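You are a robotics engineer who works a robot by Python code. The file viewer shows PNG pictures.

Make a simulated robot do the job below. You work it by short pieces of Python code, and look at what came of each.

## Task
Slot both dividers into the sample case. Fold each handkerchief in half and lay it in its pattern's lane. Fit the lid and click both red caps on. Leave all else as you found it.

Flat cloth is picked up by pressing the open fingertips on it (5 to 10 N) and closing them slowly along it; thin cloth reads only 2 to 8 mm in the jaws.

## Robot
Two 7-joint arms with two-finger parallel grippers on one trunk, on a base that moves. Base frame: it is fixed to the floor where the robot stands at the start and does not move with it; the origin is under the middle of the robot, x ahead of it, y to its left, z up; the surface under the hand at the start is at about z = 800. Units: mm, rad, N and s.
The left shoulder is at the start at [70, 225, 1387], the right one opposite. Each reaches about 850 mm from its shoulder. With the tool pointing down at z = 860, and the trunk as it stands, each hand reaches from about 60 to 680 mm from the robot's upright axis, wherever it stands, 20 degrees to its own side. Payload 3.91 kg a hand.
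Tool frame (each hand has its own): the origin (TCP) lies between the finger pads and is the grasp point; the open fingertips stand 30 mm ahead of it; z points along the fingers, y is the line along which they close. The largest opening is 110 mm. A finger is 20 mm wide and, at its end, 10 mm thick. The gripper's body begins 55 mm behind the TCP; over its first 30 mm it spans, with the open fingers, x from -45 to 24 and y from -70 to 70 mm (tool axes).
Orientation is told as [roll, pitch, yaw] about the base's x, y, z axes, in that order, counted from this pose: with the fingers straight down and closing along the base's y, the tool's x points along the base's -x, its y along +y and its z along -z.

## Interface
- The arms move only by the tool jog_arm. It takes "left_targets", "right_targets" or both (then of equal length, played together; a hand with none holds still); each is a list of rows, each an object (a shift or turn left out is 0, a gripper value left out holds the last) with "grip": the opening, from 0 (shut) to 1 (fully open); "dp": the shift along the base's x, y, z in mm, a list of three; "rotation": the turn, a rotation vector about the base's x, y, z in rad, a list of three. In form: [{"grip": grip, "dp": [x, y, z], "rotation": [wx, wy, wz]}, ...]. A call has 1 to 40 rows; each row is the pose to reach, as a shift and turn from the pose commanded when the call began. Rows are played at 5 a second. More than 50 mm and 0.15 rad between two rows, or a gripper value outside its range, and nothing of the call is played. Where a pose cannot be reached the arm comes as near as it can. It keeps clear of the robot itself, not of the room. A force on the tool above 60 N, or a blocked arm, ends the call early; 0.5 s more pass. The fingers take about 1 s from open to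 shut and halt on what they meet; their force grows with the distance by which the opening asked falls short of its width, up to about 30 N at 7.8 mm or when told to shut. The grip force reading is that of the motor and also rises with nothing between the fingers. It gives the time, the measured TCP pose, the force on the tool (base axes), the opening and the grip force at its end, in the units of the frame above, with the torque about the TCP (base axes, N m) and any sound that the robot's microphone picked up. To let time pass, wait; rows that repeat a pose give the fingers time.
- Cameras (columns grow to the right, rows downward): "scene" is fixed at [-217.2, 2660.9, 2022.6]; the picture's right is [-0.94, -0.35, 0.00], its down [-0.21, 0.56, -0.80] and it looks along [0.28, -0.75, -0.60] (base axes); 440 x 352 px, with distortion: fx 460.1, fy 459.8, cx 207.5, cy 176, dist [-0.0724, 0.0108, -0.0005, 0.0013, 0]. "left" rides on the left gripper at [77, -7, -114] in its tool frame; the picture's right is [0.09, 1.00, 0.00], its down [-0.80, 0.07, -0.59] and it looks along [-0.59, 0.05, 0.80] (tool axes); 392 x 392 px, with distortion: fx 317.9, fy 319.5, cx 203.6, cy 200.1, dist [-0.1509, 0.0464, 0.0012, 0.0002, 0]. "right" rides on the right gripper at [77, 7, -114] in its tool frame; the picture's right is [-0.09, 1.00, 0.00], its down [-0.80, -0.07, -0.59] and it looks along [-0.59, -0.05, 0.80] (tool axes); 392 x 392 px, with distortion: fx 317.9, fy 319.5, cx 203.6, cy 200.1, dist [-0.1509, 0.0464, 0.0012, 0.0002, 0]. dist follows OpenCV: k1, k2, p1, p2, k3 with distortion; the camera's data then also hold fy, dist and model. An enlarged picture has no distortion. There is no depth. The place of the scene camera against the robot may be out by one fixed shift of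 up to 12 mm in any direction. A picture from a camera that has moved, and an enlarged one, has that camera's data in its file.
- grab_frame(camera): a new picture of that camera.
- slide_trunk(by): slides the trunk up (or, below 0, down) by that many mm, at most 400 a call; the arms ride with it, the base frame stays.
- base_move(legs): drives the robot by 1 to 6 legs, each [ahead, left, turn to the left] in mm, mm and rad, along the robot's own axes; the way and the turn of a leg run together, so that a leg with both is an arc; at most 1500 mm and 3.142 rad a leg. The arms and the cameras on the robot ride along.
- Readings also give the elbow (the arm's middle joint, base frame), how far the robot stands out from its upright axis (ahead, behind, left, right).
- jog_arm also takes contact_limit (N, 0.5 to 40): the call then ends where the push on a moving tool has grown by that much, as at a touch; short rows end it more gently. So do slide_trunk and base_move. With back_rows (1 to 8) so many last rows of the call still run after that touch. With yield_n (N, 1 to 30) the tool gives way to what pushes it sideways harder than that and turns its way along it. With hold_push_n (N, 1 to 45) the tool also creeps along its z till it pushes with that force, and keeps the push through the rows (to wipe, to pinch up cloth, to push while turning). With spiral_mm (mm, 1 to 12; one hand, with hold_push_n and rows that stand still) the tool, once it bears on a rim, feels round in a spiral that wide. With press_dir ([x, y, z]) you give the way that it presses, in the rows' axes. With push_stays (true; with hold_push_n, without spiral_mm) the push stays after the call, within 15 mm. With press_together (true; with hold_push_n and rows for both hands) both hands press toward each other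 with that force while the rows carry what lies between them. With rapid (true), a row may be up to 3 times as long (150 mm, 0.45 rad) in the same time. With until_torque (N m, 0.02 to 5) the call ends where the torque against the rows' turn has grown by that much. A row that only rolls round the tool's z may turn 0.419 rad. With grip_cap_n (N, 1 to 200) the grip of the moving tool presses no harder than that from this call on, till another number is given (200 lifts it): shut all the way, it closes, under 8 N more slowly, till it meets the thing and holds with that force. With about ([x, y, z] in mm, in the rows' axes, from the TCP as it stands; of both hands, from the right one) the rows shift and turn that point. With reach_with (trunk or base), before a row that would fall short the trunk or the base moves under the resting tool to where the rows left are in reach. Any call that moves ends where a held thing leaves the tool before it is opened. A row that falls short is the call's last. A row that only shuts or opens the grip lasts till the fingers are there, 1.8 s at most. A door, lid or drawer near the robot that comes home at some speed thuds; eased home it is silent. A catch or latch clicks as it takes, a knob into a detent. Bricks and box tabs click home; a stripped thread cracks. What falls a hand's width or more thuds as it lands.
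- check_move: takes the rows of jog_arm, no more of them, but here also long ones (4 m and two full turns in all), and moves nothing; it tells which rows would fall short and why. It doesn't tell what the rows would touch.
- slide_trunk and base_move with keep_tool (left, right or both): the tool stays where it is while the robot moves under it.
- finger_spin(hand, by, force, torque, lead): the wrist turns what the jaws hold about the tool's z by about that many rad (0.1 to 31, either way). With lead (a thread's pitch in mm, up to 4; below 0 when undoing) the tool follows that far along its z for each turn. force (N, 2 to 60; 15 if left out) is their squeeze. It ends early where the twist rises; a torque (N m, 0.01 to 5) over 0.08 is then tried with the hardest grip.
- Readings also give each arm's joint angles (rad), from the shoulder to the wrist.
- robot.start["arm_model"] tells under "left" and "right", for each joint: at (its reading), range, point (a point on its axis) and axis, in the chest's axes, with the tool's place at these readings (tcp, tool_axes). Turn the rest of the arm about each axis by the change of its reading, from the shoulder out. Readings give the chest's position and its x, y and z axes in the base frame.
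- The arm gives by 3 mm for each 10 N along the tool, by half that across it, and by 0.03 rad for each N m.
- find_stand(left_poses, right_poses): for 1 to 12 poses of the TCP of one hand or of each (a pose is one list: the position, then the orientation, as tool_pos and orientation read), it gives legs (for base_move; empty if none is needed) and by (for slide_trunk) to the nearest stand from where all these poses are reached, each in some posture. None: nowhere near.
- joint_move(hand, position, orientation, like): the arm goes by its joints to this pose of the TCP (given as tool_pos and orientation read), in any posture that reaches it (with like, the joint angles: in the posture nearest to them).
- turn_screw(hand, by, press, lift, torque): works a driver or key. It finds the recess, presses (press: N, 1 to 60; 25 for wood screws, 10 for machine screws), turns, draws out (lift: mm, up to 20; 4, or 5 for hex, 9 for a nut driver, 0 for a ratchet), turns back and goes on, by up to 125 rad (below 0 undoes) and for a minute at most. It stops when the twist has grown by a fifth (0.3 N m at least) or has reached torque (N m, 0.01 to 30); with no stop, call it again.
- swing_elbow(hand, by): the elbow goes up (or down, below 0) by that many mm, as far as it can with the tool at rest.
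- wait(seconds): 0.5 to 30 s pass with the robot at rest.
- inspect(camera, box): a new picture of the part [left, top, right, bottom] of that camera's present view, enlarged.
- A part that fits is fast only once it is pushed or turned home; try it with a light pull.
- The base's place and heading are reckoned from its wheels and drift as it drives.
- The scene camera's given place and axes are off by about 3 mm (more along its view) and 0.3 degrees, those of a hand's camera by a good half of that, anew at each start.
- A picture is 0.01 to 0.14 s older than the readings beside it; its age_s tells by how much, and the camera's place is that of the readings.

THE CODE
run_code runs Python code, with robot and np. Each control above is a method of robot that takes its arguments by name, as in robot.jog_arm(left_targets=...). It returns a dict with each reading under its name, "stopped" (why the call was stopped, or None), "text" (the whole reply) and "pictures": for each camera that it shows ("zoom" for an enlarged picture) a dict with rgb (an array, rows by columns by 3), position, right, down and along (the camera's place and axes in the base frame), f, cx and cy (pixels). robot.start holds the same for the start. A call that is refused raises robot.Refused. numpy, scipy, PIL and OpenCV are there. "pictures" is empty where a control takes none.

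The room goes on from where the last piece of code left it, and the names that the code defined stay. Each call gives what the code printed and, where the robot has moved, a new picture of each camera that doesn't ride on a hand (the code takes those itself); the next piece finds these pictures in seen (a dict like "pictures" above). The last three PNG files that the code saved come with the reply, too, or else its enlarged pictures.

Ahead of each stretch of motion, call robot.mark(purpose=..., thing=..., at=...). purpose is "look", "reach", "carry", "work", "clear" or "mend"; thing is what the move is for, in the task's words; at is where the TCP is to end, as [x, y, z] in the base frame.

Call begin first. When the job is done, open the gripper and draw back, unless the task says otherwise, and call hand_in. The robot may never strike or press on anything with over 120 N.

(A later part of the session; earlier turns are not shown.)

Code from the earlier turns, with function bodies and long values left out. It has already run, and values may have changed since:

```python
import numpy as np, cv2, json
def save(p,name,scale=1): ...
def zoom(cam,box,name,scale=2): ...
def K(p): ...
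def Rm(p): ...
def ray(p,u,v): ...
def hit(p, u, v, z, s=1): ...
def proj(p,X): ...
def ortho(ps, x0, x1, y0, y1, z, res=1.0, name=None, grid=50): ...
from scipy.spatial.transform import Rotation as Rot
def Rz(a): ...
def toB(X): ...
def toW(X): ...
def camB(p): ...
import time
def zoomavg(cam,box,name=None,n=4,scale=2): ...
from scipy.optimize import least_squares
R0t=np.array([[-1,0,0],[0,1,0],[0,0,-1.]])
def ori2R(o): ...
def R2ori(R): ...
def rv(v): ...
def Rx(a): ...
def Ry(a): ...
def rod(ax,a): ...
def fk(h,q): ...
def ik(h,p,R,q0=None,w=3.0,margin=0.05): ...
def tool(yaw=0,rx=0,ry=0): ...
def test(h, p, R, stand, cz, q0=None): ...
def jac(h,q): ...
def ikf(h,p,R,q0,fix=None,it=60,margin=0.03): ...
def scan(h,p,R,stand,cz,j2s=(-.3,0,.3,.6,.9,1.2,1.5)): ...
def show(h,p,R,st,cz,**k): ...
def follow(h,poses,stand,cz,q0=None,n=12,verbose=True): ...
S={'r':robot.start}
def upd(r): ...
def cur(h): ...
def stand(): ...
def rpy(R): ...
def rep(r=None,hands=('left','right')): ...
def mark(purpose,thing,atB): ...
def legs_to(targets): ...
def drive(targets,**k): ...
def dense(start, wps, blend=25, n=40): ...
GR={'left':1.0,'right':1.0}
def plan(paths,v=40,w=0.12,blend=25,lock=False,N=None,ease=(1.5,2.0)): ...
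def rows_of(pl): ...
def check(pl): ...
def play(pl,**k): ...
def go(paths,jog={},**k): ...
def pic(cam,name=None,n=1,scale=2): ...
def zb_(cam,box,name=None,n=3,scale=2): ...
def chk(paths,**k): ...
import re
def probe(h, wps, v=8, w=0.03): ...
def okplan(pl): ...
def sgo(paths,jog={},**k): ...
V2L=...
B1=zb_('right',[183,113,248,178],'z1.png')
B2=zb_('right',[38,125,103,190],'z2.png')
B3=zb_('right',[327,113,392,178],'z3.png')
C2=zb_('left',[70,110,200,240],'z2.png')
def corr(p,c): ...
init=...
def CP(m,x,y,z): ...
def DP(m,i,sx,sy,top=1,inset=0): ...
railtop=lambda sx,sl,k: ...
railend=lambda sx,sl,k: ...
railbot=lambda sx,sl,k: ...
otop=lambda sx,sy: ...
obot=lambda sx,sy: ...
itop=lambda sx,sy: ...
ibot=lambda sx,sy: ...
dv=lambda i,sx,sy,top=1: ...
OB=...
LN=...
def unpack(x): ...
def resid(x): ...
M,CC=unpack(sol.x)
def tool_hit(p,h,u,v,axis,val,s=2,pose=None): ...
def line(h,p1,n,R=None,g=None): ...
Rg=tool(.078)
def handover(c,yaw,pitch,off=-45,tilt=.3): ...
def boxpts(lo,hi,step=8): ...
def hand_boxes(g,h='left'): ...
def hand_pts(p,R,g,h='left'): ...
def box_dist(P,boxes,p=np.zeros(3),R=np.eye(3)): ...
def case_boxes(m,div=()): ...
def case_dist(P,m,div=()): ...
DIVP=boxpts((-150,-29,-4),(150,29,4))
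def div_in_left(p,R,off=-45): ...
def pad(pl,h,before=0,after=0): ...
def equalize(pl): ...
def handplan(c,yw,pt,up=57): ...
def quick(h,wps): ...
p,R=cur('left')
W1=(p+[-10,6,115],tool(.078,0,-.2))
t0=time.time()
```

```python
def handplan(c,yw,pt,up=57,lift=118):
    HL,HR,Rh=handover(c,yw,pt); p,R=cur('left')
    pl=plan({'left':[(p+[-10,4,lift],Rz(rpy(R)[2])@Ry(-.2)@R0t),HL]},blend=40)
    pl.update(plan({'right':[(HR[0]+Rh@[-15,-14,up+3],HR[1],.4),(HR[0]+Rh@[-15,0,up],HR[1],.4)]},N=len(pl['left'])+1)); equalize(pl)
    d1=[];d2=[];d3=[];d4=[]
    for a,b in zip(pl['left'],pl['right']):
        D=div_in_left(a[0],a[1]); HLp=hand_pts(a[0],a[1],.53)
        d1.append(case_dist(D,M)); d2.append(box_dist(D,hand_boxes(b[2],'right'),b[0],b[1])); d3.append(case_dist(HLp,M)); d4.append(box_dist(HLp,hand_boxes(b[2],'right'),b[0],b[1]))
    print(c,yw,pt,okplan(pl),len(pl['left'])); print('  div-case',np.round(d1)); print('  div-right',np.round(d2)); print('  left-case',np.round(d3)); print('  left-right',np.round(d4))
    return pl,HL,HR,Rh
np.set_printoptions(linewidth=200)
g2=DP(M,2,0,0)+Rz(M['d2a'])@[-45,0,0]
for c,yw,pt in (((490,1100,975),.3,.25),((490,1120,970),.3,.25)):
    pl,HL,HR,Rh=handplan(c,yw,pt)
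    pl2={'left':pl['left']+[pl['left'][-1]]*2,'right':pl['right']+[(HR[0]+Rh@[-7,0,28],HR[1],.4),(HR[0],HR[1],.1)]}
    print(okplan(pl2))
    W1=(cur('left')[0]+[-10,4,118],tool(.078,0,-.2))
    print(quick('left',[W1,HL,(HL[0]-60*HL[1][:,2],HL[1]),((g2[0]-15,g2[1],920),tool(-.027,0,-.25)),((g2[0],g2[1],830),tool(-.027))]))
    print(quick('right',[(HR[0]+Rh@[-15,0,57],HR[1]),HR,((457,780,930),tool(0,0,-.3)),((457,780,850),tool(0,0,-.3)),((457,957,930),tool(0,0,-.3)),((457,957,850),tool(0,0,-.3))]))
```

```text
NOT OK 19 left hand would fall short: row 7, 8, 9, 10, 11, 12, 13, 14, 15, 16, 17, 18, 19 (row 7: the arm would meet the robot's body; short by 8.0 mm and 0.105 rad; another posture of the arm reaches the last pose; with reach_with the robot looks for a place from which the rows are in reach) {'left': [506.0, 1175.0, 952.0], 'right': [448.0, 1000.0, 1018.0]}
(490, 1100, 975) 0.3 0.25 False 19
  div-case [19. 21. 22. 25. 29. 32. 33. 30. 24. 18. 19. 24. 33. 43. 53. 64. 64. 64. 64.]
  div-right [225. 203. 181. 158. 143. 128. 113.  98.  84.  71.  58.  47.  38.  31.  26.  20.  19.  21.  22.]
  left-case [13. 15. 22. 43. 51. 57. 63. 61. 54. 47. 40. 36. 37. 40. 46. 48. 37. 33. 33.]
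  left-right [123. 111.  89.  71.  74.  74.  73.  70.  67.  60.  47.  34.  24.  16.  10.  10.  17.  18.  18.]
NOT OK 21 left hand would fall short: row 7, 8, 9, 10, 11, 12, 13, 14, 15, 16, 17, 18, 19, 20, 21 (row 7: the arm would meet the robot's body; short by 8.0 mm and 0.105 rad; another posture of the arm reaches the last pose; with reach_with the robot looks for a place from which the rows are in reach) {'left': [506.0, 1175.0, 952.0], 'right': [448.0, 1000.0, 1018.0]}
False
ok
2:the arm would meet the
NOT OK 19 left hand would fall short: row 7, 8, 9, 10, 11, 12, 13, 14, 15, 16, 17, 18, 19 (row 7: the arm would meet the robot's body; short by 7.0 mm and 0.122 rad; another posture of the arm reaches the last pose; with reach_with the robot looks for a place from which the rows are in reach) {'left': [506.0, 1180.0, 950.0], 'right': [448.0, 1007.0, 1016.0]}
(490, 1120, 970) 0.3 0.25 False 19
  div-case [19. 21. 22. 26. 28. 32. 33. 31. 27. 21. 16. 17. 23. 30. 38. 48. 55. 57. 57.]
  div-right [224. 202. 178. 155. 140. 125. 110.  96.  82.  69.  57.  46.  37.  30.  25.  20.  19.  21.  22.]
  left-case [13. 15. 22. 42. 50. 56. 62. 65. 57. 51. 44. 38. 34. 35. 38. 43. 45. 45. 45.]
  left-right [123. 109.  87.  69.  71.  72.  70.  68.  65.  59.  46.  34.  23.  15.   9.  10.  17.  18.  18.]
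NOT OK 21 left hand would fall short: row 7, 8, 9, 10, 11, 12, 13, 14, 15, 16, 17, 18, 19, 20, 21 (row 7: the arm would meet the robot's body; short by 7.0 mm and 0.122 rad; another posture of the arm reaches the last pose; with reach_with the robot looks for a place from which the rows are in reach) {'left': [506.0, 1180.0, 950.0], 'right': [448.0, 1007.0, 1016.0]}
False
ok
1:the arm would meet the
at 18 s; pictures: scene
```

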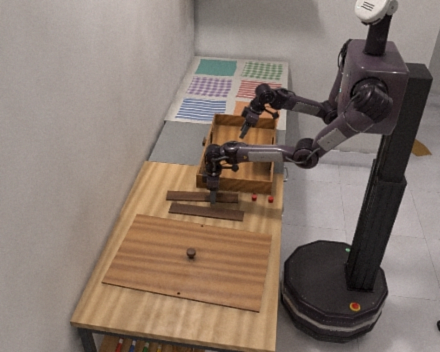

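```python
def handplan(c,yw,pt,mid,up=57,lift=100,verbose=True):
    HL,HR,Rh=handover(c,yw,pt); p,R=cur('left')
    pl=plan({'left':[(p+[-8,6,lift],Rz(rpy(R)[2])@Ry(-.2)@R0t),mid,HL]},blend=40)
    pl.update(plan({'right':[(HR[0]+Rh@[-15,-20,up+5],HR[1],.4),(HR[0]+Rh@[-15,0,up],HR[1],.4)]},N=len(pl['left'])+1)); equalize(pl)
    pl2={'left':pl['left']+[pl['left'][-1]]*2,'right':pl['right']+[(HR[0]+Rh@[-7,0,28],HR[1],.4),(HR[0],HR[1],.1)]}
    ok=okplan(pl2)
    print(c,yw,pt,ok,len(pl['left']))
    if ok and verbose:
        d1=[];d2=[];d3=[];d4=[]
        for a,b in zip(pl['left'],pl['right']):
            D=div_in_left(a[0],a[1]); HLp=hand_pts(a[0],a[1],.53)
            d1.append(case_dist(D,M)); d2.append(box_dist(D,hand_boxes(b[2],'right'),b[0],b[1])); d3.append(case_dist(HLp,M)); d4.append(box_dist(HLp,hand_boxes(b[2],'right'),b[0],b[1]))
        print('  div-case',np.round(d1)); print('  div-right',np.round(d2)); print('  left-case',np.round(d3)); print('  left-right',np.round(d4))
    return pl,HL,HR,Rh
for mp,mr in (((510,1200,965),Rz(.2)@Ry(-.55)@Rx(-.3)),((510,1200,975),Rz(.2)@Ry(-.7)@Rx(-.2)),((510,1200,965),Rz(.5)@Ry(-.45)@Rx(-.5)),((510,1230,965),Rz(.3)@Ry(-.5)@Rx(-.6))):
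    for c,yw,pt in (((490,1100,980),.3,.3),((490,1080,980),.45,.3)):
        pl,HL,HR,Rh=handplan(c,yw,pt,(mp,mr@R0t))
```

```text
(490, 1100, 980) 0.3 0.3 True 20
  div-case [20. 22. 25. 25. 24. 22. 19. 22. 23. 20. 15. 13. 18. 28. 40. 51. 63. 66. 66. 66.]
  div-right [225. 206. 186. 173. 163. 152. 138. 122. 107.  92.  78.  64.  52.  41.  33.  26.  21.  19.  21.  22.]
  left-case [14. 16. 24. 41. 53. 63. 71. 76. 80. 72. 64. 55. 48. 45. 46. 50. 51. 40. 36. 36.]
  left-right [124. 112.  93.  86.  85.  83.  77.  76.  75.  72.  66.  52.  38.  27.  18.  11.  13.  17.  18.  18.]
(490, 1080, 980) 0.45 0.3 True 19
  div-case [20. 22. 25. 25. 24. 21. 19. 21. 18. 10. 11. 25. 40. 55. 69. 75. 72. 72. 72.]
  div-right [225. 206. 187. 177. 167. 156. 141. 125. 108.  91.  75.  60.  47.  36.  28.  22.  19.  21.  22.]
  left-case [14. 16. 26. 42. 55. 65. 72. 77. 74. 64. 53. 46. 45. 49. 49. 33. 25. 23. 23.]
  left-right [124. 114.  94.  91.  92.  91.  87.  86.  83.  79.  62.  47.  33.  22.  14.  10.  17.  18.  18.]
(490, 1100, 980) 0.3 0.3 True 22
  div-case [20. 22. 24. 25. 25. 24. 20. 15. 19. 21. 20. 17. 11. 14. 23. 32. 43. 54. 64. 66. 66. 66.]
  div-right [226. 206. 187. 176. 169. 161. 150. 137. 123. 108.  94.  80.  67.  55.  44.  35.  29.  24.  20.  19.  21.  22.]
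  left-case [14. 16. 24. 40. 51. 62. 71. 78. 82. 86. 82. 75. 66. 57. 51. 49. 49. 52. 50. 39. 36. 36.]
  left-right [124. 113.  94.  85.  80.  76.  70.  62.  65.  65.  64.  62.  54.  42.  30.  21.  14.  10.  13.  17.  18.  18.]
(490, 1080, 980) 0.45 0.3 True 21
  div-case [20. 22. 25. 25. 25. 23. 19. 16. 19. 19. 13.  9. 18. 32. 47. 60. 72. 76. 73. 72. 72.]
  div-right [226. 207. 189. 180. 173. 165. 155. 142. 126. 109.  94.  78.  64.  51.  40.  31.  25.  21.  18.  21.  22.]
  left-case [14. 16. 25. 41. 53. 64. 72. 79. 83. 85. 75. 65. 56. 50. 49. 53. 47. 33. 25. 23. 23.]
  left-right [124. 115.  96.  89.  86.  83.  78.  74.  75.  74.  72.  65.  51.  38.  26.  17.  11.  11.  17.  18.  18.]
(490, 1100, 980) 0.3 0.3 True 20
  div-case [20. 22. 25. 21. 19. 22. 23. 21. 20. 18. 17. 20. 28. 36. 46. 55. 64. 67. 66. 66.]
  div-right [225. 205. 185. 170. 156. 142. 127. 112.  99.  87.  75.  63.  52.  42.  34.  28.  22.  19.  21.  22.]
  left-case [14. 16. 26. 40. 51. 62. 71. 77. 80. 73. 66. 56. 48. 45. 46. 50. 51. 40. 36. 36.]
  left-right [124. 112.  92.  86.  83.  81.  77.  69.  69.  68.  66.  57.  43.  30.  20.  13.  12.  17.  18.  18.]
(490, 1080, 980) 0.45 0.3 True 20
  div-case [20. 22. 25. 21. 19. 21. 23. 22. 19. 15. 16. 25. 37. 48. 59. 70. 76. 73. 72. 72.]
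  div-right [226. 207. 189. 175. 163. 150. 137. 123. 109.  96.  82.  69.  57.  46.  36.  29.  23.  19.  21.  22.]
  left-case [14. 16. 24. 39. 50. 60. 69. 76. 81. 73. 63. 52. 45. 44. 49. 47. 32. 24. 23. 23.]
  left-right [124. 114.  96.  91.  89.  89.  87.  82.  80.  78.  75.  65.  49.  35.  22.  15.   9.  17.  18.  18.]
(490, 1100, 980) 0.3 0.3 True 19
  div-case [20. 22. 27. 29. 31. 34. 36. 36. 38. 37. 30. 19. 20. 29. 43. 59. 67. 66. 66.]
  div-right [225. 205. 186. 177. 169. 161. 153. 142. 128. 111.  92.  73.  56.  42.  30.  23.  19.  21.  22.]
  left-case [14. 16. 27. 42. 55. 67. 77. 86. 91. 92. 79. 65. 52. 46. 48. 52. 41. 36. 36.]
  left-right [124. 112.  93.  94. 101. 108. 112. 112. 110. 105.  84.  63.  44.  27.  16.  11.  17.  18.  18.]
(490, 1080, 980) 0.45 0.3 True 19
  div-case [20. 22. 26. 29. 31. 34. 36. 36. 37. 35. 24. 14. 25. 43. 61. 77. 73. 72. 72.]
  div-right [226. 207. 190. 182. 175. 169. 163. 154. 142. 123. 102.  81.  62.  45.  33.  23.  19.  21.  22.]
  left-case [14. 16. 25. 41. 53. 65. 76. 84. 90. 91. 76. 60. 48. 46. 52. 36. 25. 23. 23.]
  left-right [124. 114.  97.  99. 107. 116. 122. 124. 124. 118.  95.  71.  51.  32.  18.  10.  16.  18.  18.]
at 18 s; pictures: scene
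```

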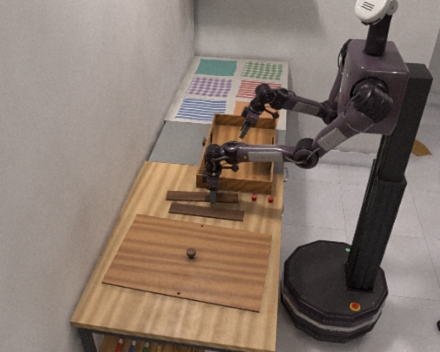

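```python
MID=((510,1232,967),Rz(.3)@Ry(-.5)@Rx(-.6)@R0t)
pl,HL,HR,Rh=handplan((490,1100,982),.3,.3,MID)
pl['right']=plan({'right':[(HR[0]+Rh@[-15,-35,66],HR[1],.4),(HR[0]+Rh@[-15,0,57],HR[1],.4)]},N=len(pl['left'])+1)['right']; equalize(pl)
assert okplan(pl)
mark('carry','divider',HL[0]); play(pl); rep()
V5L=pic('left','l.png',3); V5R=pic('right','r.png',3)
Q1=zb_('scene',[190,100,320,200],'z1.png')
```

```text
(490, 1100, 982) 0.3 0.3 True 19
  div-case [20. 22. 27. 30. 32. 36. 38. 39. 40. 40. 33. 21. 21. 31. 44. 60. 68. 67. 67.]
  div-right [225. 205. 187. 177. 169. 162. 154. 143. 129. 112.  93.  74.  57.  42.  30.  23.  19.  21.  22.]
  left-case [14. 16. 27. 43. 56. 68. 79. 88. 93. 94. 82. 67. 54. 48. 50. 54. 42. 37. 37.]
  left-right [124. 112.  94.  95. 102. 109. 113. 113. 111. 106.  85.  64.  45.  28.  16.  11.  17.  18.  18.]
t 24.1 stopped: None stand [-63.978, 1055.13, 0.004] chest z 1326.8
  left [441.2, 1113.8, 969.6] [-1.571, -0.3, 0.3] gap 57.2 gf 29.6 F [-1.7, -0.8, -2.3] T [-0.29, -0.1, 0.25] q [0.21, 0.1, 0.15, 1.2, -1.45, 0.09, 1.13]
  right [455.1, 1090.1, 1048.8] [0.002, -0.597, 0.3] gap 45.4 gf 0.1 F [-0.7, 0.2, -3.0] T [0.05, -0.42, -0.02] q [0.33, 0.04, -0.68, 1.87, -0.04, -1.54, 0.45]
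  > left joints allow a turn about the tool's z of: [5.76, -1.745]
  > right joints allow a turn about the tool's z of: [3.84, -4.538]
at 24 s; pictures: scene, l.png, r.png, z1.png
```

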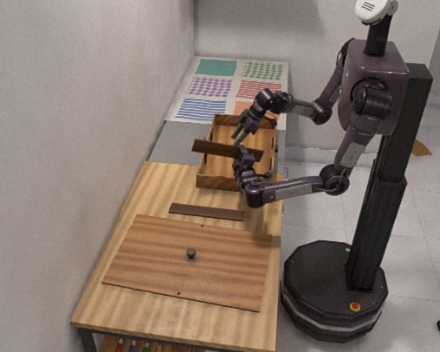

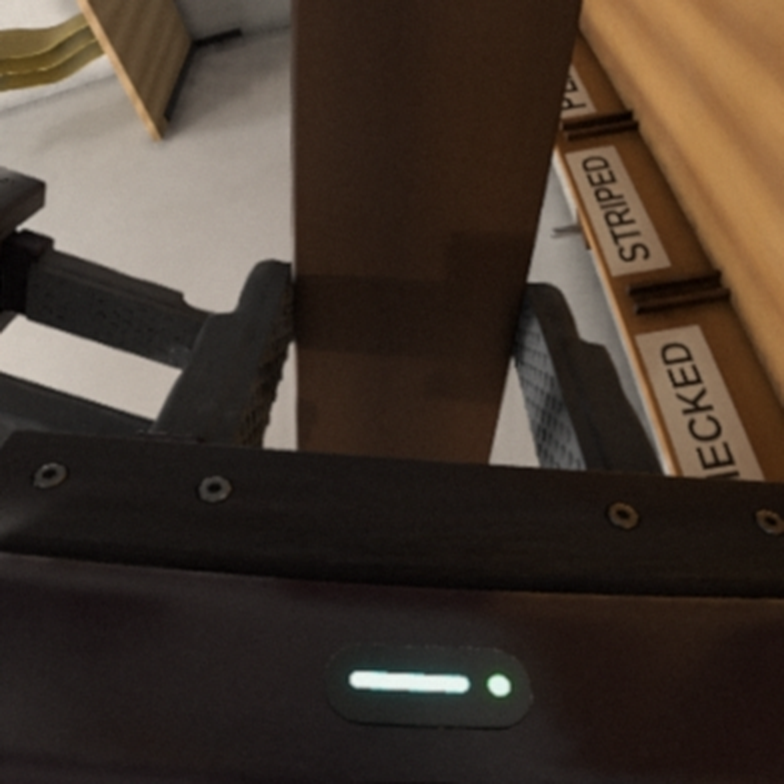

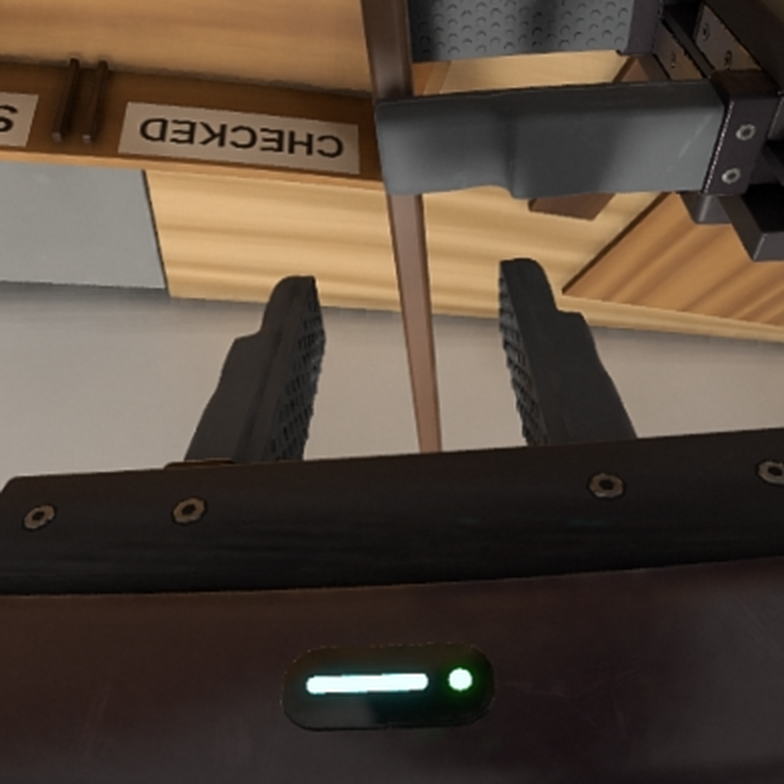

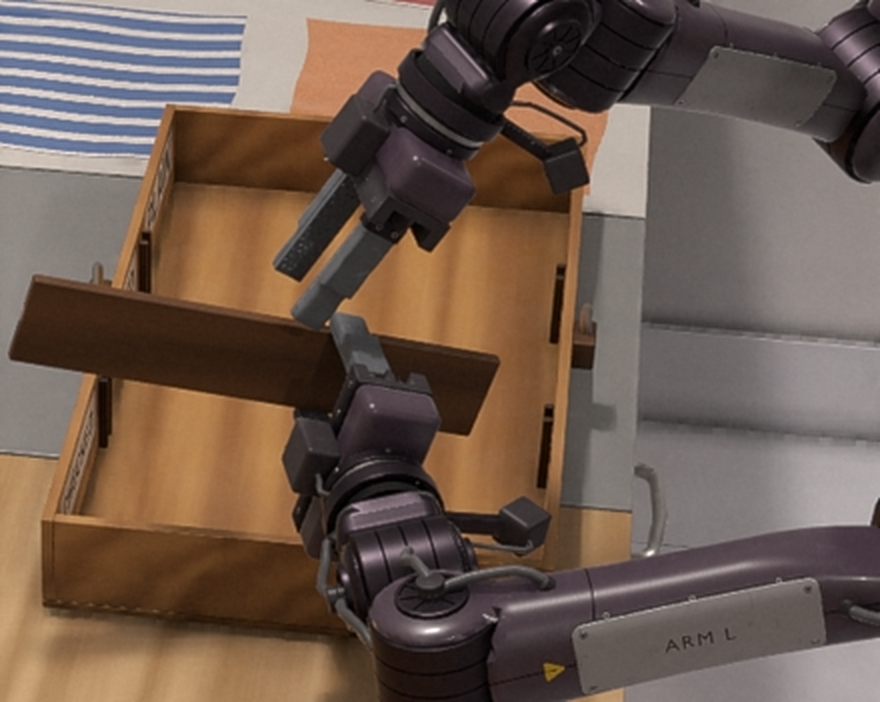

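```python
E1=zb_('right',[10,18,75,83],'z1.png')
E2=zb_('left',[303,115,368,180],'z2.png')
E3=zb_('left',[265,40,330,105],'z3.png')
POSE5={h:cur(h) for h in ('left','right')}
```

```text
at 24 s; pictures: z1.png, z2.png, z3.png
```

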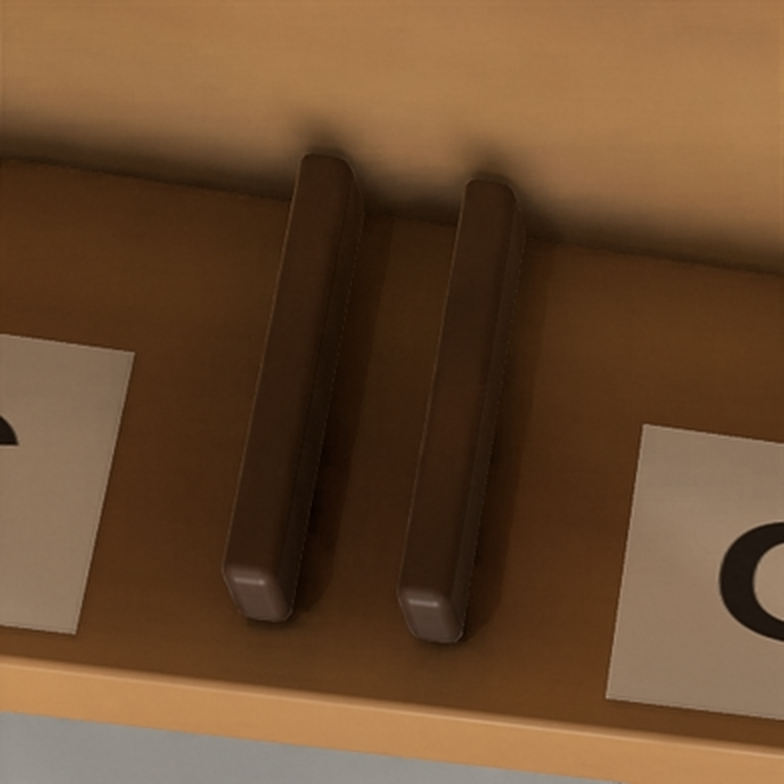

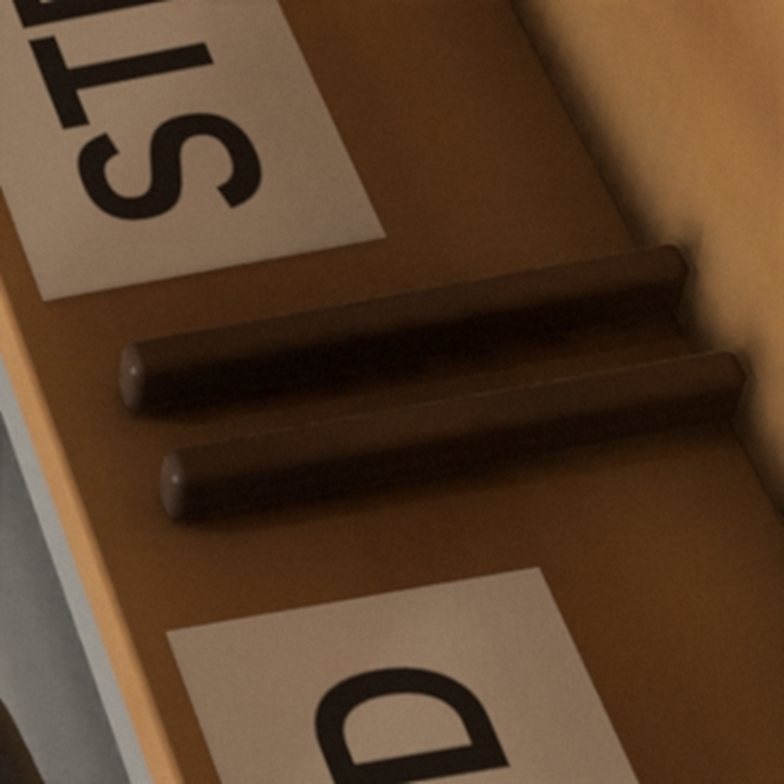

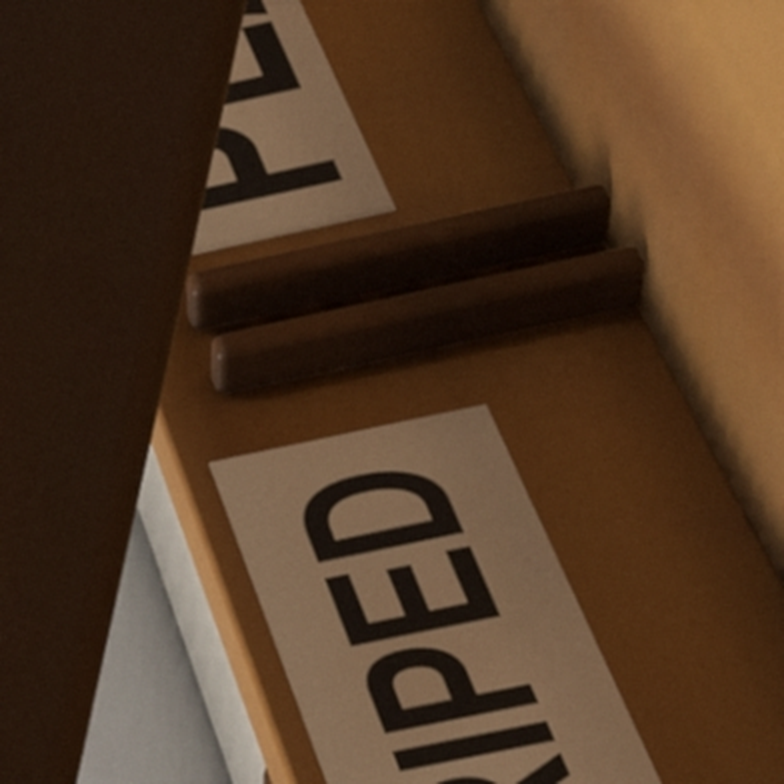

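```python
E4=zb_('right',[140,110,280,250],'z1.png')
E5=zb_('right',[165,0,265,100],'z2.png')
E6=zb_('scene',[186,128,270,170],'z3.png')
```

```text
at 24 s; pictures: z1.png, z2.png, z3.png
```

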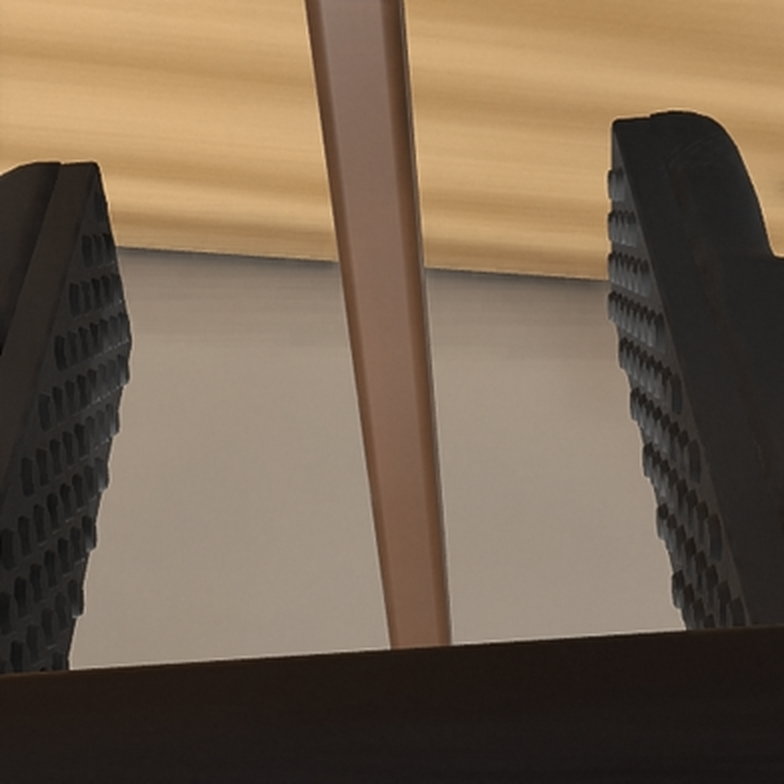

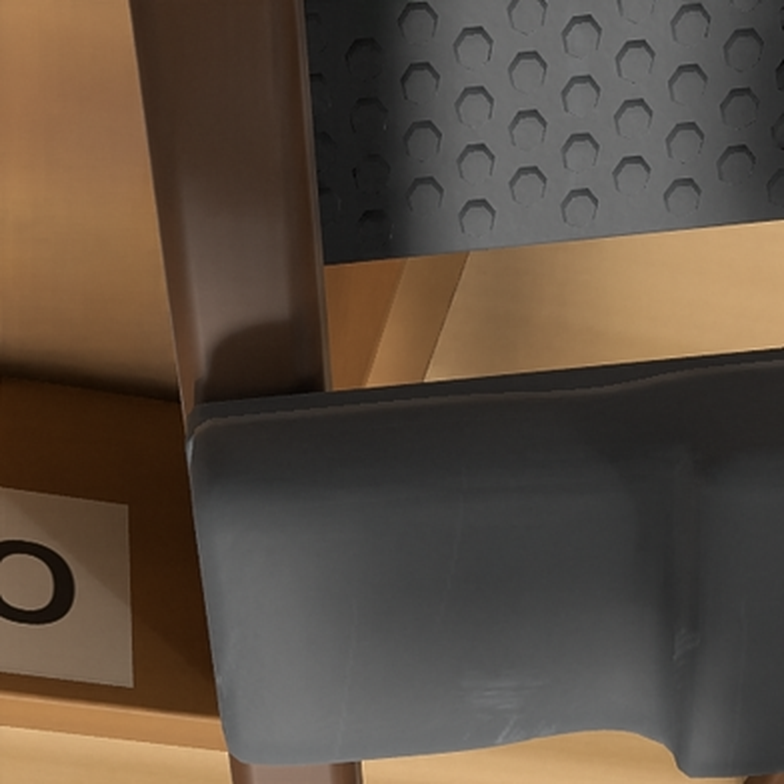

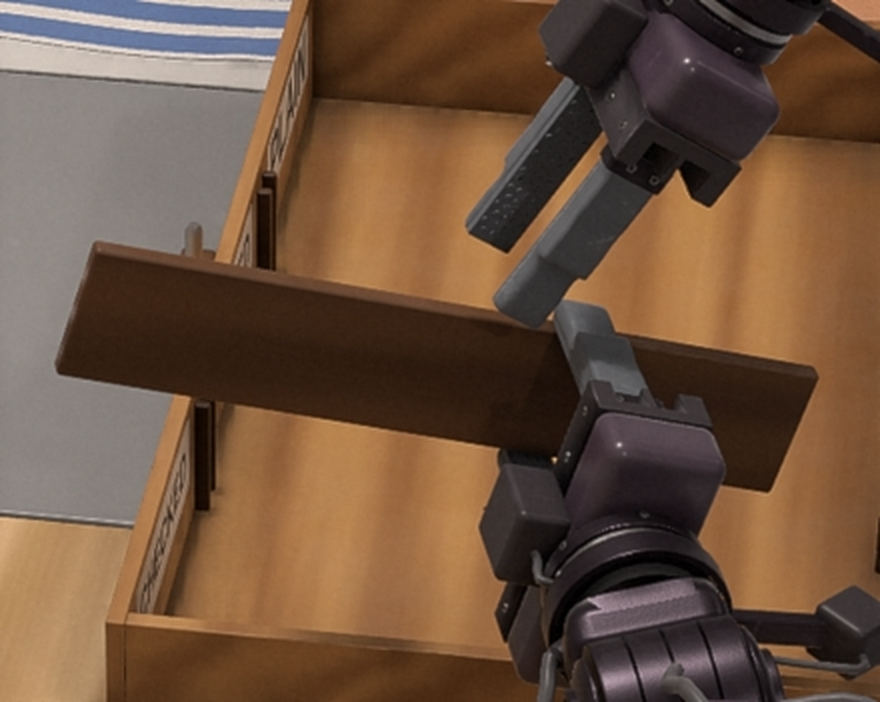

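```python
names=list(init.keys())+['lw','lp','zl0','zl1','fxw','fe']; init.update(lw=65,lp=177,zl0=28,zl1=62,fxw=10,fe=.5)
names=list(dict.fromkeys(names))
lab=lambda i,e,hi:(lambda m:CP(m,m['Wh']-m['t']-.3,i*m['lp']+e*m['lw'],m['zl1'] if hi else m['zl0']))
def fing(pose,gap,sy,z=30): return lambda m:pose[0]+pose[1]@[m['fxw'],sy*(gap/2+m['fe']),z]
def pose_from_cam(p,h):
    # tool pose that goes with a picture's told camera place
    ref,(t,R)=(V5L,POSE5['left']) if h=='left' else (V5R,POSE5['right'])
    Mc=R.T@Rm(ref).T; oc=R.T@(ref['position']-t); R2=Rm(p).T@Mc.T
    return p['position']-R2@oc,R2
PC2=pose_from_cam(C2,'left')
OB2=OB+[('r',B1,141,394,lab(0,1,0),1.5),('r',B1,148,685,lab(0,1,1),1.5),('r',B1,624,358,lab(1,-1,0),1.5),('r',B1,654,650,lab(1,-1,1),1.5),
('r',B2,207,398,lab(-1,1,0),1.5),('r',B2,134,665,lab(-1,1,1),1.5),('r',B2,630,366,lab(0,-1,0),1.5),('r',B2,578,634,lab(0,-1,1),1.5),
('r',B3,185,302,lab(1,1,0),1.5),('r',B3,274,559,lab(1,1,1),1.5),
('r',E1,135,352,lab(0,1,0),1.5),('r',E1,75,634,lab(0,1,1),1.5),('r',E1,644,424,lab(1,-1,0),1.5),('r',E1,607,698,lab(1,-1,1),1.5),
('l',E2,386,236,lab(0,1,0),1.5),('l',E2,44,301,lab(0,1,1),1.5),('l',E2,540,567,lab(1,-1,0),1.5),('l',E2,166,632,lab(1,-1,1),1.5),
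('l',E3,396,210,lab(-1,1,0),1.5),('l',E3,486,404,lab(0,-1,0),1.5),('l',E3,209,462,lab(0,-1,1),1.5),
('r',E5,127,504,lab(1,1,0),1.5),('r',E5,133,687,lab(1,1,1),1.5),
('r',E1,257,594,railtop(1,1,-1),3),('r',E1,430,614,railtop(1,1,1),3),('r',E1,324,154,railbot(1,1,-1),3),('r',E1,489,179,railbot(1,1,1),3),
('l',E2,128,376,railtop(1,1,-1),4),('l',E2,169,484,railtop(1,1,1),4),
('r',E4,97,163,fing(POSE5['right'],45.4,-1),3),('r',E4,613,120,fing(POSE5['right'],45.4,1),3),
('l',C2,376,132,fing(PC2,74,-1),3),('l',V2L,556,285,fing(PC2,74,1),1.5)]
LN2=LN+[('r',E1,0,711,otop(1,-1),otop(1,1),2),('r',E1,615,781,otop(1,-1),otop(1,1),2),
('r',E4,0,495,fing(POSE5['right'],45.4,-1),fing(POSE5['right'],45.4,-1,-30),4),('r',E4,748,626,fing(POSE5['right'],45.4,1),fing(POSE5['right'],45.4,1,-30),4)]
def vkey(k,p): return (k,)+tuple(np.round(p['position']).astype(int))
def fit(OB,LN,names,init,extra=None,verbose=True):
    views=sorted({vkey(o[0],o[1]) for o in OB+LN if o[0]!='s'}); n=len(names)
    def unp(x):
        m=dict(zip(names,x)); cc={'s':x[n:n+6],'l':x[n+6:n+12],'r':x[n+12:n+18]}
        vv={v:x[n+18+6*i:n+24+6*i] for i,v in enumerate(views)}; return m,cc,vv
    def res(x):
        m,cc,vv=unp(x); out=[]; cache={}
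        def cam(k,p,f):
            rel=getattr(f,'__qualname__','').startswith(('fing','held'))
            key=(id(p),rel)
            if key not in cache: cache[key]=corr(p,cc[k]+(0 if (k=='s' or rel) else vv[vkey(k,p)]))
            return cache[key]
        for k,p,u,v,f,s in OB:
            uv=(proj(cam(k,p,f),f(m))[0]+.5)*2-.5; out+=list((uv-[u,v])/s)
        for k,p,u,v,fa,fb,s in LN:
            q=cam(k,p,fa); r=ray(q,(u+.5)/2-.5,(v+.5)/2-.5); nn=np.cross(fa(m)-q['position'],fb(m)-q['position']); nn/=np.linalg.norm(nn); out.append(r@nn*q['f']*2/s)
        out+=list(cc['s']/[25,25,25,.012,.012,.012])
        for k in 'lr': out+=list(cc[k]/[1.5,1.5,1.5,.003,.003,.003])
        for v in views: out+=list(vv[v]/[.5,.5,.5,.0015,.0015,.0015])
        if extra: out+=extra(m)
        return np.array(out)
    x0=np.r_[[init[k] for k in names],np.zeros(18+6*len(views))]
    sol=least_squares(res,x0,x_scale='jac',loss='soft_l1'); m,cc,vv=unp(sol.x)
    sd=np.sqrt(np.diag(np.linalg.pinv(sol.jac.T@sol.jac)))
    if verbose:
        print('; '.join(f'{k} {m[k]:.4g}+-{s_:.2g}' if abs(m[k])<10 else f'{k} {m[k]:.1f}+-{s_:.2g}' for k,s_ in zip(names,sd)))
        for k in cc: print(k,np.round(cc[k][:3],2),np.round(cc[k][3:]*1000,1))
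        for k in vv: print(k[0],np.array(k[1:]),np.round(vv[k][:3],2),np.round(vv[k][3:]*1000,1))
        r=res(sol.x); print('rms',np.sqrt(np.mean(r**2)),'big',[(i,round(r[i],1)) for i in np.where(abs(r)>2)[0]])
    return m,cc,vv
ex=lambda m:[(m['z0']-800)/.4,(m['fxw']-10)/1.,(m['fe']-.4)/.5]
M,CC,VV=fit(OB2,LN2,names,init,ex)
```

```text
cx 457.9+-1.1; cy 865.8+-0.79; yaw -0.009677+-0.0018; Lh 269.9+-0.93; Wh 160.0+-0.45; t 7.852+-0.14; z0 799.9+-0.39; H 69.5+-0.45; fz 6.327+-0.56; zr 61.1+-0.46; rd 6.896+-0.19; sy 88.9+-0.33; rp 15.5+-0.17; d1x 584.9+-1.1; d1y 1196.3+-0.69; d1a 0.07681+-0.003; d2x 553.0+-1.2; d2y 1288.4+-0.88; d2a -0.02578+-0.0034; dL 301.0+-1; dW 56.5+-0.69; dT 7.921+-0.52; lw 64.9+-0.23; lp 177.8+-0.63; zl0 30.0+-0.49; zl1 65.9+-0.45; fxw 10.1+-0.77; fe 0.8735+-0.2
s [-18.66   6.25 -16.9 ] [-3.1  6.7  5.5]
l [-0.68 -0.51 -3.93] [-0.7 -0.  -2.7]
r [-1.27  2.11 -1.95] [-0.1 -1.3 -2.2]
l [ 336 1202  953] [ 0.32 -0.3   0.03] [ 0.1  0.7 -0.6]
l [ 363 1222 1006] [-0.19  0.13 -0.2 ] [-0.1 -0.4  0.2]
r [ 233 1052 1114] [ 0.3   0.22 -0.24] [-0.   0.9 -0.5]
r [ 322  957 1076] [0.22 0.03 0.16] [-0.3  0.2  0.1]
r [ 329 1059 1100] [-0.04 -0.06 -0.12] [ 0.2 -0.3  0.2]
rms 0.52640211644252 big [(np.int64(187), np.float64(-2.6))]
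at 24 s; pictures: none, as the robot has not moved
```

```python
def cz_(p,k): return corr(p,CC[k])
pL,RL=cur('left'); Rd=RL@R0t.T; cD=pL-Rd@[-45,0,26.6]; RhN=Rd@Rx(np.pi/2)
def plane_hit(p,u,v,o,R,axis,val,s=2):
    r=R.T@ray(p,(u+.5)/s-.5,(v+.5)/s-.5); a=R.T@(np.array(p['position'])-o); return a+r*(val-a[axis])/r[axis]
for P_,uvs in ((E4,((305,0),(405,0),(391,648),(452,645))),(E5,((130,0),(305,0)))):
    print([plane_hit(cz_(P_,'r'),u,v,cD,RhN,2,27.5) for u,v in uvs])
print('scene corners',[plane_hit(cz_(E6,'s'),u,v,cD,RhN,1,4) for u,v in ((93,248),(55,372),(819,377),(769,492))])
HRp=cD+RhN@[0,0,17]; HRR=RhN@Ry(-.3)@R0t; print(HRp,HR[0],rpy(HRR))
```

```text
[array([-21.32,  -3.66,  27.5 ]), array([-20.35,   5.72,  27.5 ]), array([94.5 , -3.42, 27.5 ]), array([94.79,  5.56, 27.5 ])]
[array([-76.64,  -3.73,  27.5 ]), array([-75.76,   5.65,  27.5 ])]
scene corners [array([152.84,   4.  ,  27.46]), array([151.65,   4.  , -29.52]), array([-149.49,    4.  ,   28.94]), array([-149.55,    4.  ,  -27.58])]
[ 485.35 1099.62  999.14] [ 485.2  1098.52  998.24] [-0.  -0.6  0.3]
at 24 s; pictures: none, as the robot has not moved
```

```python
HRp=cD+RhN@[1,0.4,17]
mark('reach','divider',HRp)
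pl=plan({'right':[(HRp,HRR,.22)]},v=22); pl['right']+= [(HRp,HRR,.22),(HRp,HRR,0.)]
assert okplan(pl); play(pl); rep()
V6R=pic('right','r.png',3)
F1=zb_('scene',[186,128,270,170],'z3.png')
```

```text
t 26.2 stopped: None stand [-63.978, 1055.13, 0.004] chest z 1326.8
  left [441.0, 1112.9, 969.4] [-1.571, -0.3, 0.3] gap 57.2 gf 30.4 F [-0.9, -1.5, -1.3] T [-0.18, -0.07, 0.2] q [0.21, 0.1, 0.15, 1.2, -1.45, 0.09, 1.13]
  right [486.7, 1099.7, 999.3] [-0.005, -0.607, 0.302] gap 8.5 gf 30.4 F [-2.5, 2.4, -3.2] T [-0.13, -0.71, -0.12] q [0.36, 0.04, -0.7, 1.68, -0.02, -1.37, 0.46]
  > right joints allow a turn about the tool's z of: [1.396, -6.109]
at 26 s; pictures: scene, r.png, z3.png
```

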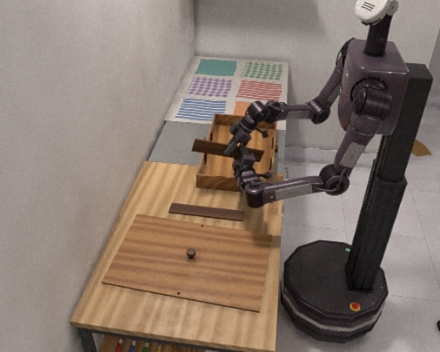

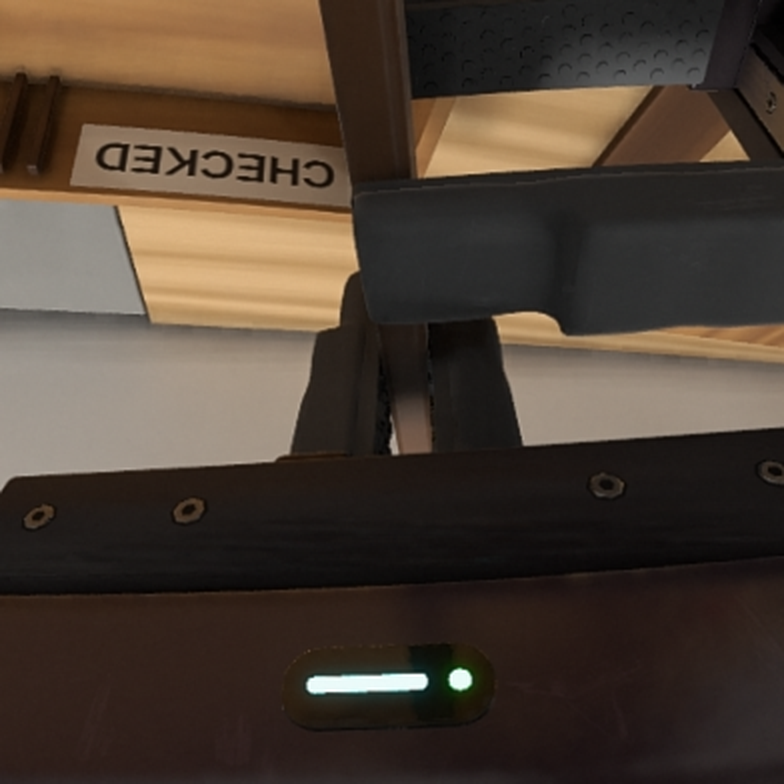

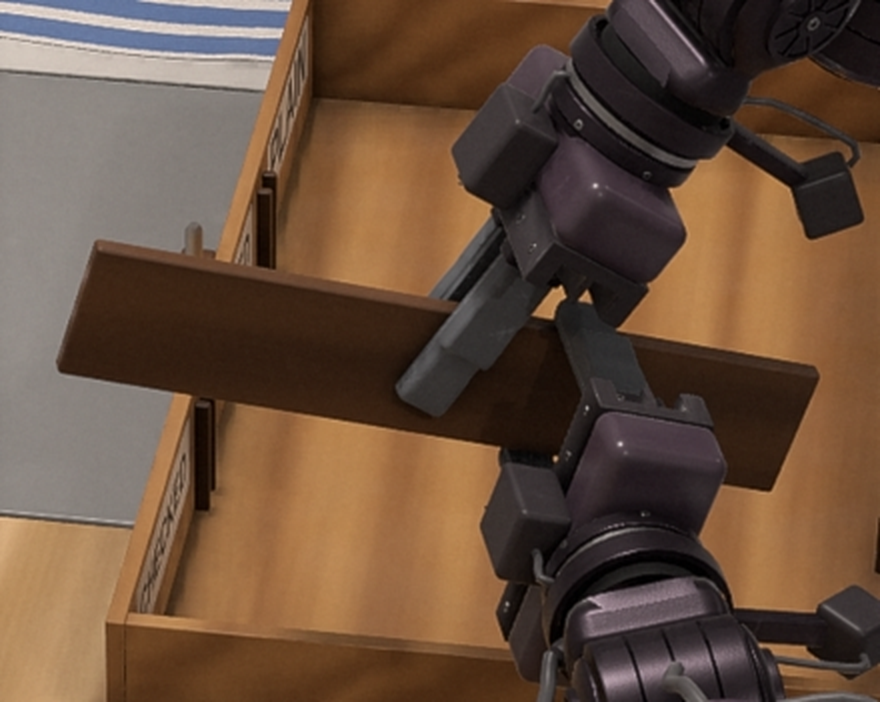

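```python
pL,RL=cur('left'); Rd=RL@R0t.T; RhN=Rd@Rx(np.pi/2); cD=pL-Rd@[-45,0,26.6]+RhN@[1.3,0,0]
pR,RR=cur('right'); inP=RR.T@(cD-pR); inR=RR.T@RhN
print(inP,Rot.from_matrix((Ry(-.3)@R0t)@inR).as_rotvec()*1000)
def held_from(pR,RR,pitch,xo,zo):  # divider frame in the tool: plane fixed by the pads
    return np.array([xo,0,zo]),(Ry(-pitch)@R0t).T
pit=np.arctan2(-(inR[:,0])[2]*-1,-(inR[:,0])[0]); print('tilt',pit)
inP[1]=0; inR=(Ry(-pit)@R0t).T
def slot_pose(sl,zb,dx=0,dy=0,dyaw=0,dpit=0):
    Rw=Rz(M['yaw']+dyaw)@Ry(dpit); c=CP(M,dx,sl*M['sy']+dy,0); c[2]=zb+28.25
    R=Rw@inR.T; return c-R@inP,R
hv=slot_pose(-1,874); print(hv[0],rpy(hv[1]))
g2=DP(M,2,0,0)+Rz(M['d2a'])@[-45,0,0]; print(g2)
back=(pL-45*RL[:,2]+[0,0,3],RL)
def after_handover(hv,leftwps):
    pL,RL=cur('left'); pR,RR=cur('right')
    GR['left']=.63
    pl=plan({'left':leftwps},blend=30)
    pl.update(plan({'right':[(pR+[-8,-90,-8],None),(hv[0]+[0,0,28],hv[1]),hv]},blend=[50,22],v=34))
    GR['left']=0.
    pl['left']=[(pL,RL,.63)]+pl['left']; pl['right']=[(pR,RR,0.)]*3+pl['right']; return equalize(pl)
pl=after_handover(hv,[back,((490,1240,965),MID[1]),((g2[0]-25,g2[1],912),tool(-.026,0,-.25))])
print(okplan(pl),len(pl['left']))
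DIVU=boxpts((-150.5,-4,-28.25),(150.5,4,28.25),4)
def held_pts(p,R): return DIVU@(R@inR).T+p+R@inP
print(np.round([case_dist(held_pts(*x[:2]),M) for x in pl['right']]))
print(np.round([box_dist(held_pts(*b[:2]),hand_boxes(a[2]),a[0],a[1]) for a,b in zip(pl['left'],pl['right'])]))
print(np.round([case_dist(hand_pts(*x),M) for x in pl['left']]))
```

```text
[ 5.54 -0.4  15.89] [ 3.97  7.   -0.41]
tilt 0.30700494114260035
[457.53 776.96 919.07] [-0.   -0.31 -0.01]
[ 507.98 1289.58  807.82]
True 18
[67. 67. 67. 66. 63. 59. 54. 49. 44. 33. 27. 27. 33. 31. 12.  5.  5.  5.]
[  6.   8.  37.  50.  78. 109. 142. 176. 212. 251. 291. 332. 375. 417. 432. 436. 439. 440.]
[ 39.  49.  52.  50.  53.  61.  72.  85.  96. 104. 101.  97.  93.  90.  91.  97. 103. 106.]
at 26 s; pictures: scene
```

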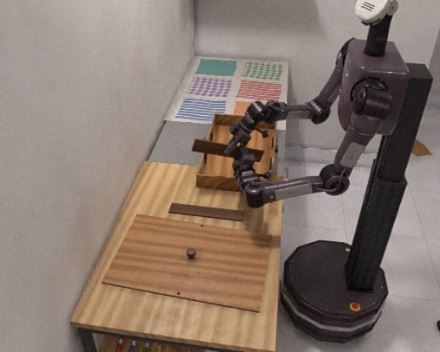

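```python
mark('carry','divider',hv[0]); play(pl); rep()
G1=zb_('scene',[197,120,237,152],'z1.png'); G2=zb_('scene',[252,124,292,156],'z2.png')
V7L=pic('left','l.png',3)
```

```text
t 30.8 stopped: None stand [-63.978, 1055.13, 0.004] chest z 1327.7
  left [482.3, 1290.0, 911.6] [-0.004, -0.25, -0.024] gap 69.2 gf 0.1 F [-1.2, -1.5, 1.6] T [0.24, -0.21, 0.01] q [0.53, 0.51, -0.42, 1.41, -1.43, -0.98, 1.7]
  right [457.3, 776.1, 919.2] [0.003, -0.3, -0.01] gap 8.5 gf 29.9 F [-0.3, 1.7, -0.8] T [-0.12, -0.24, -0.11] q [0.08, -0.04, 0.23, 1.76, -0.27, -1.53, 0.06]
  > left joints allow a turn about the tool's z of: [5.236, -4.363]
  > right joints allow a turn about the tool's z of: [4.014, -4.189]
at 31 s; pictures: scene, z1.png, z2.png, l.png
```

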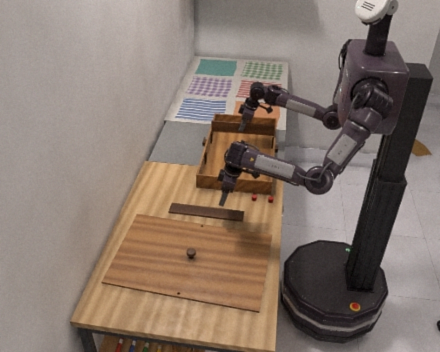

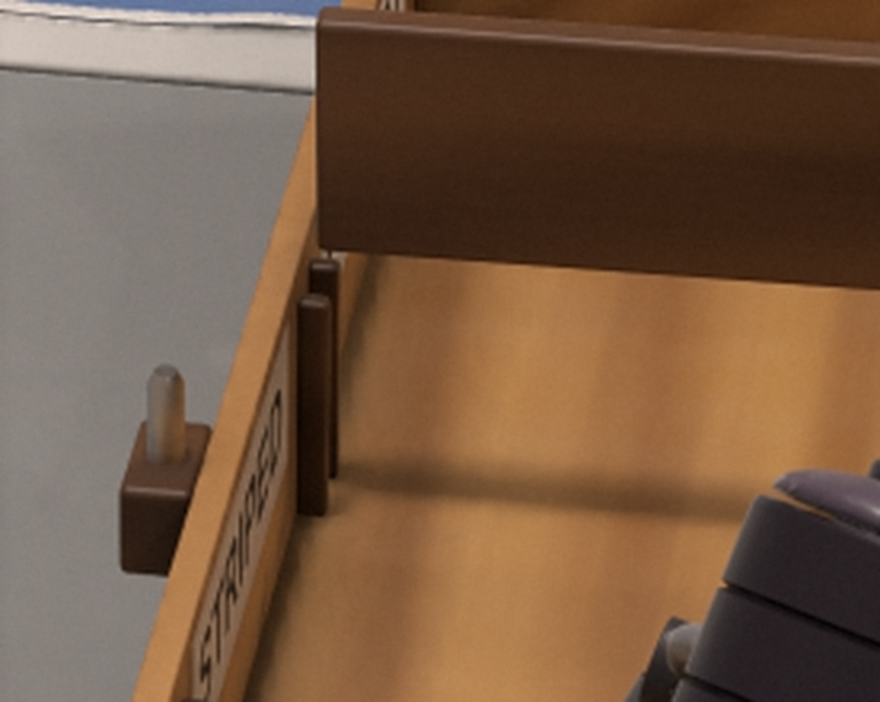

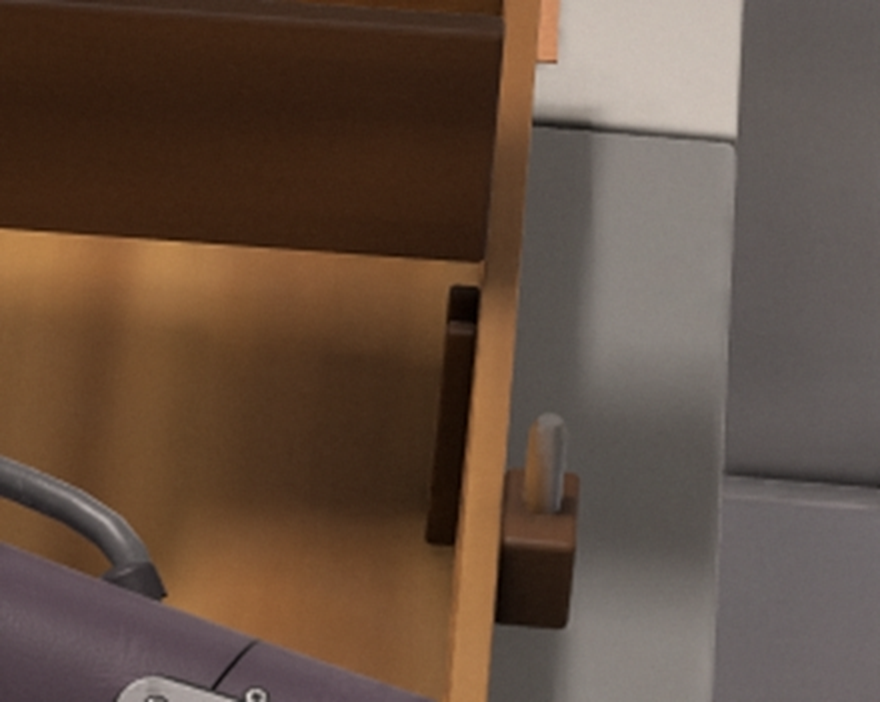

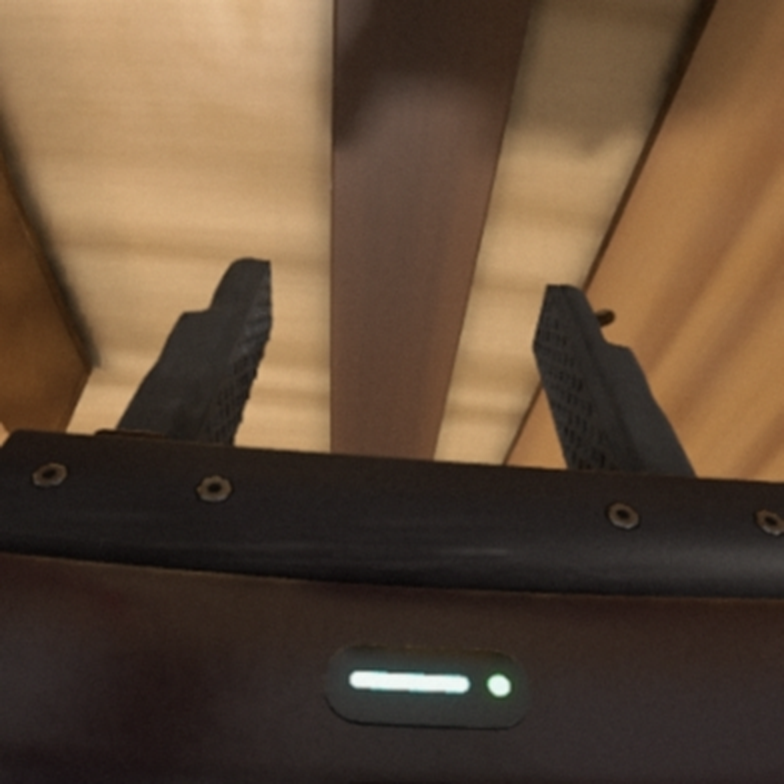

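```python
oC=np.array([M['cx'],M['cy'],800]); RC=Rz(M['yaw'])
g1=cz_(G1,'s'); g2_=cz_(G2,'s')
pR,RR=cur('right'); c=pR+RR@inP; Rw=RR@inR
print('expected',[(RC.T@(c+Rw@[sx*150.5,4,-28.25]-oC)) for sx in (1,-1)])
print('seen',plane_hit(g1,318,249,oC,RC,1,-M['sy']+4-.8),plane_hit(g2_,482,263,oC,RC,1,-M['sy']+4-.8))
print('top',plane_hit(g1,317,19,oC,RC,1,-M['sy']+4-.8),plane_hit(g2_,502,30,oC,RC,1,-M['sy']+4-.8))
print('rails',plane_hit(g1,325,263,oC,RC,2,M['zr']),plane_hit(g1,315,299,oC,RC,2,M['zr']),plane_hit(g2_,464,290,oC,RC,2,M['zr']),plane_hit(g2_,462,326,oC,RC,2,M['zr']))
```

```text
expected [array([149.92, -85.49,  73.09]), array([-151.07,  -85.79,   75.2 ])]
seen [148.62 -85.68  71.8 ] [-151.6   -85.68   75.28]
top [149.11 -85.68 129.86] [-150.86  -85.68  133.7 ]
rails [148.79 -97.47  61.12] [148.68 -82.05  61.12] [-148.4   -96.98   61.12] [-148.63  -82.     61.12]
at 31 s; pictures: none, as the robot has not moved
```

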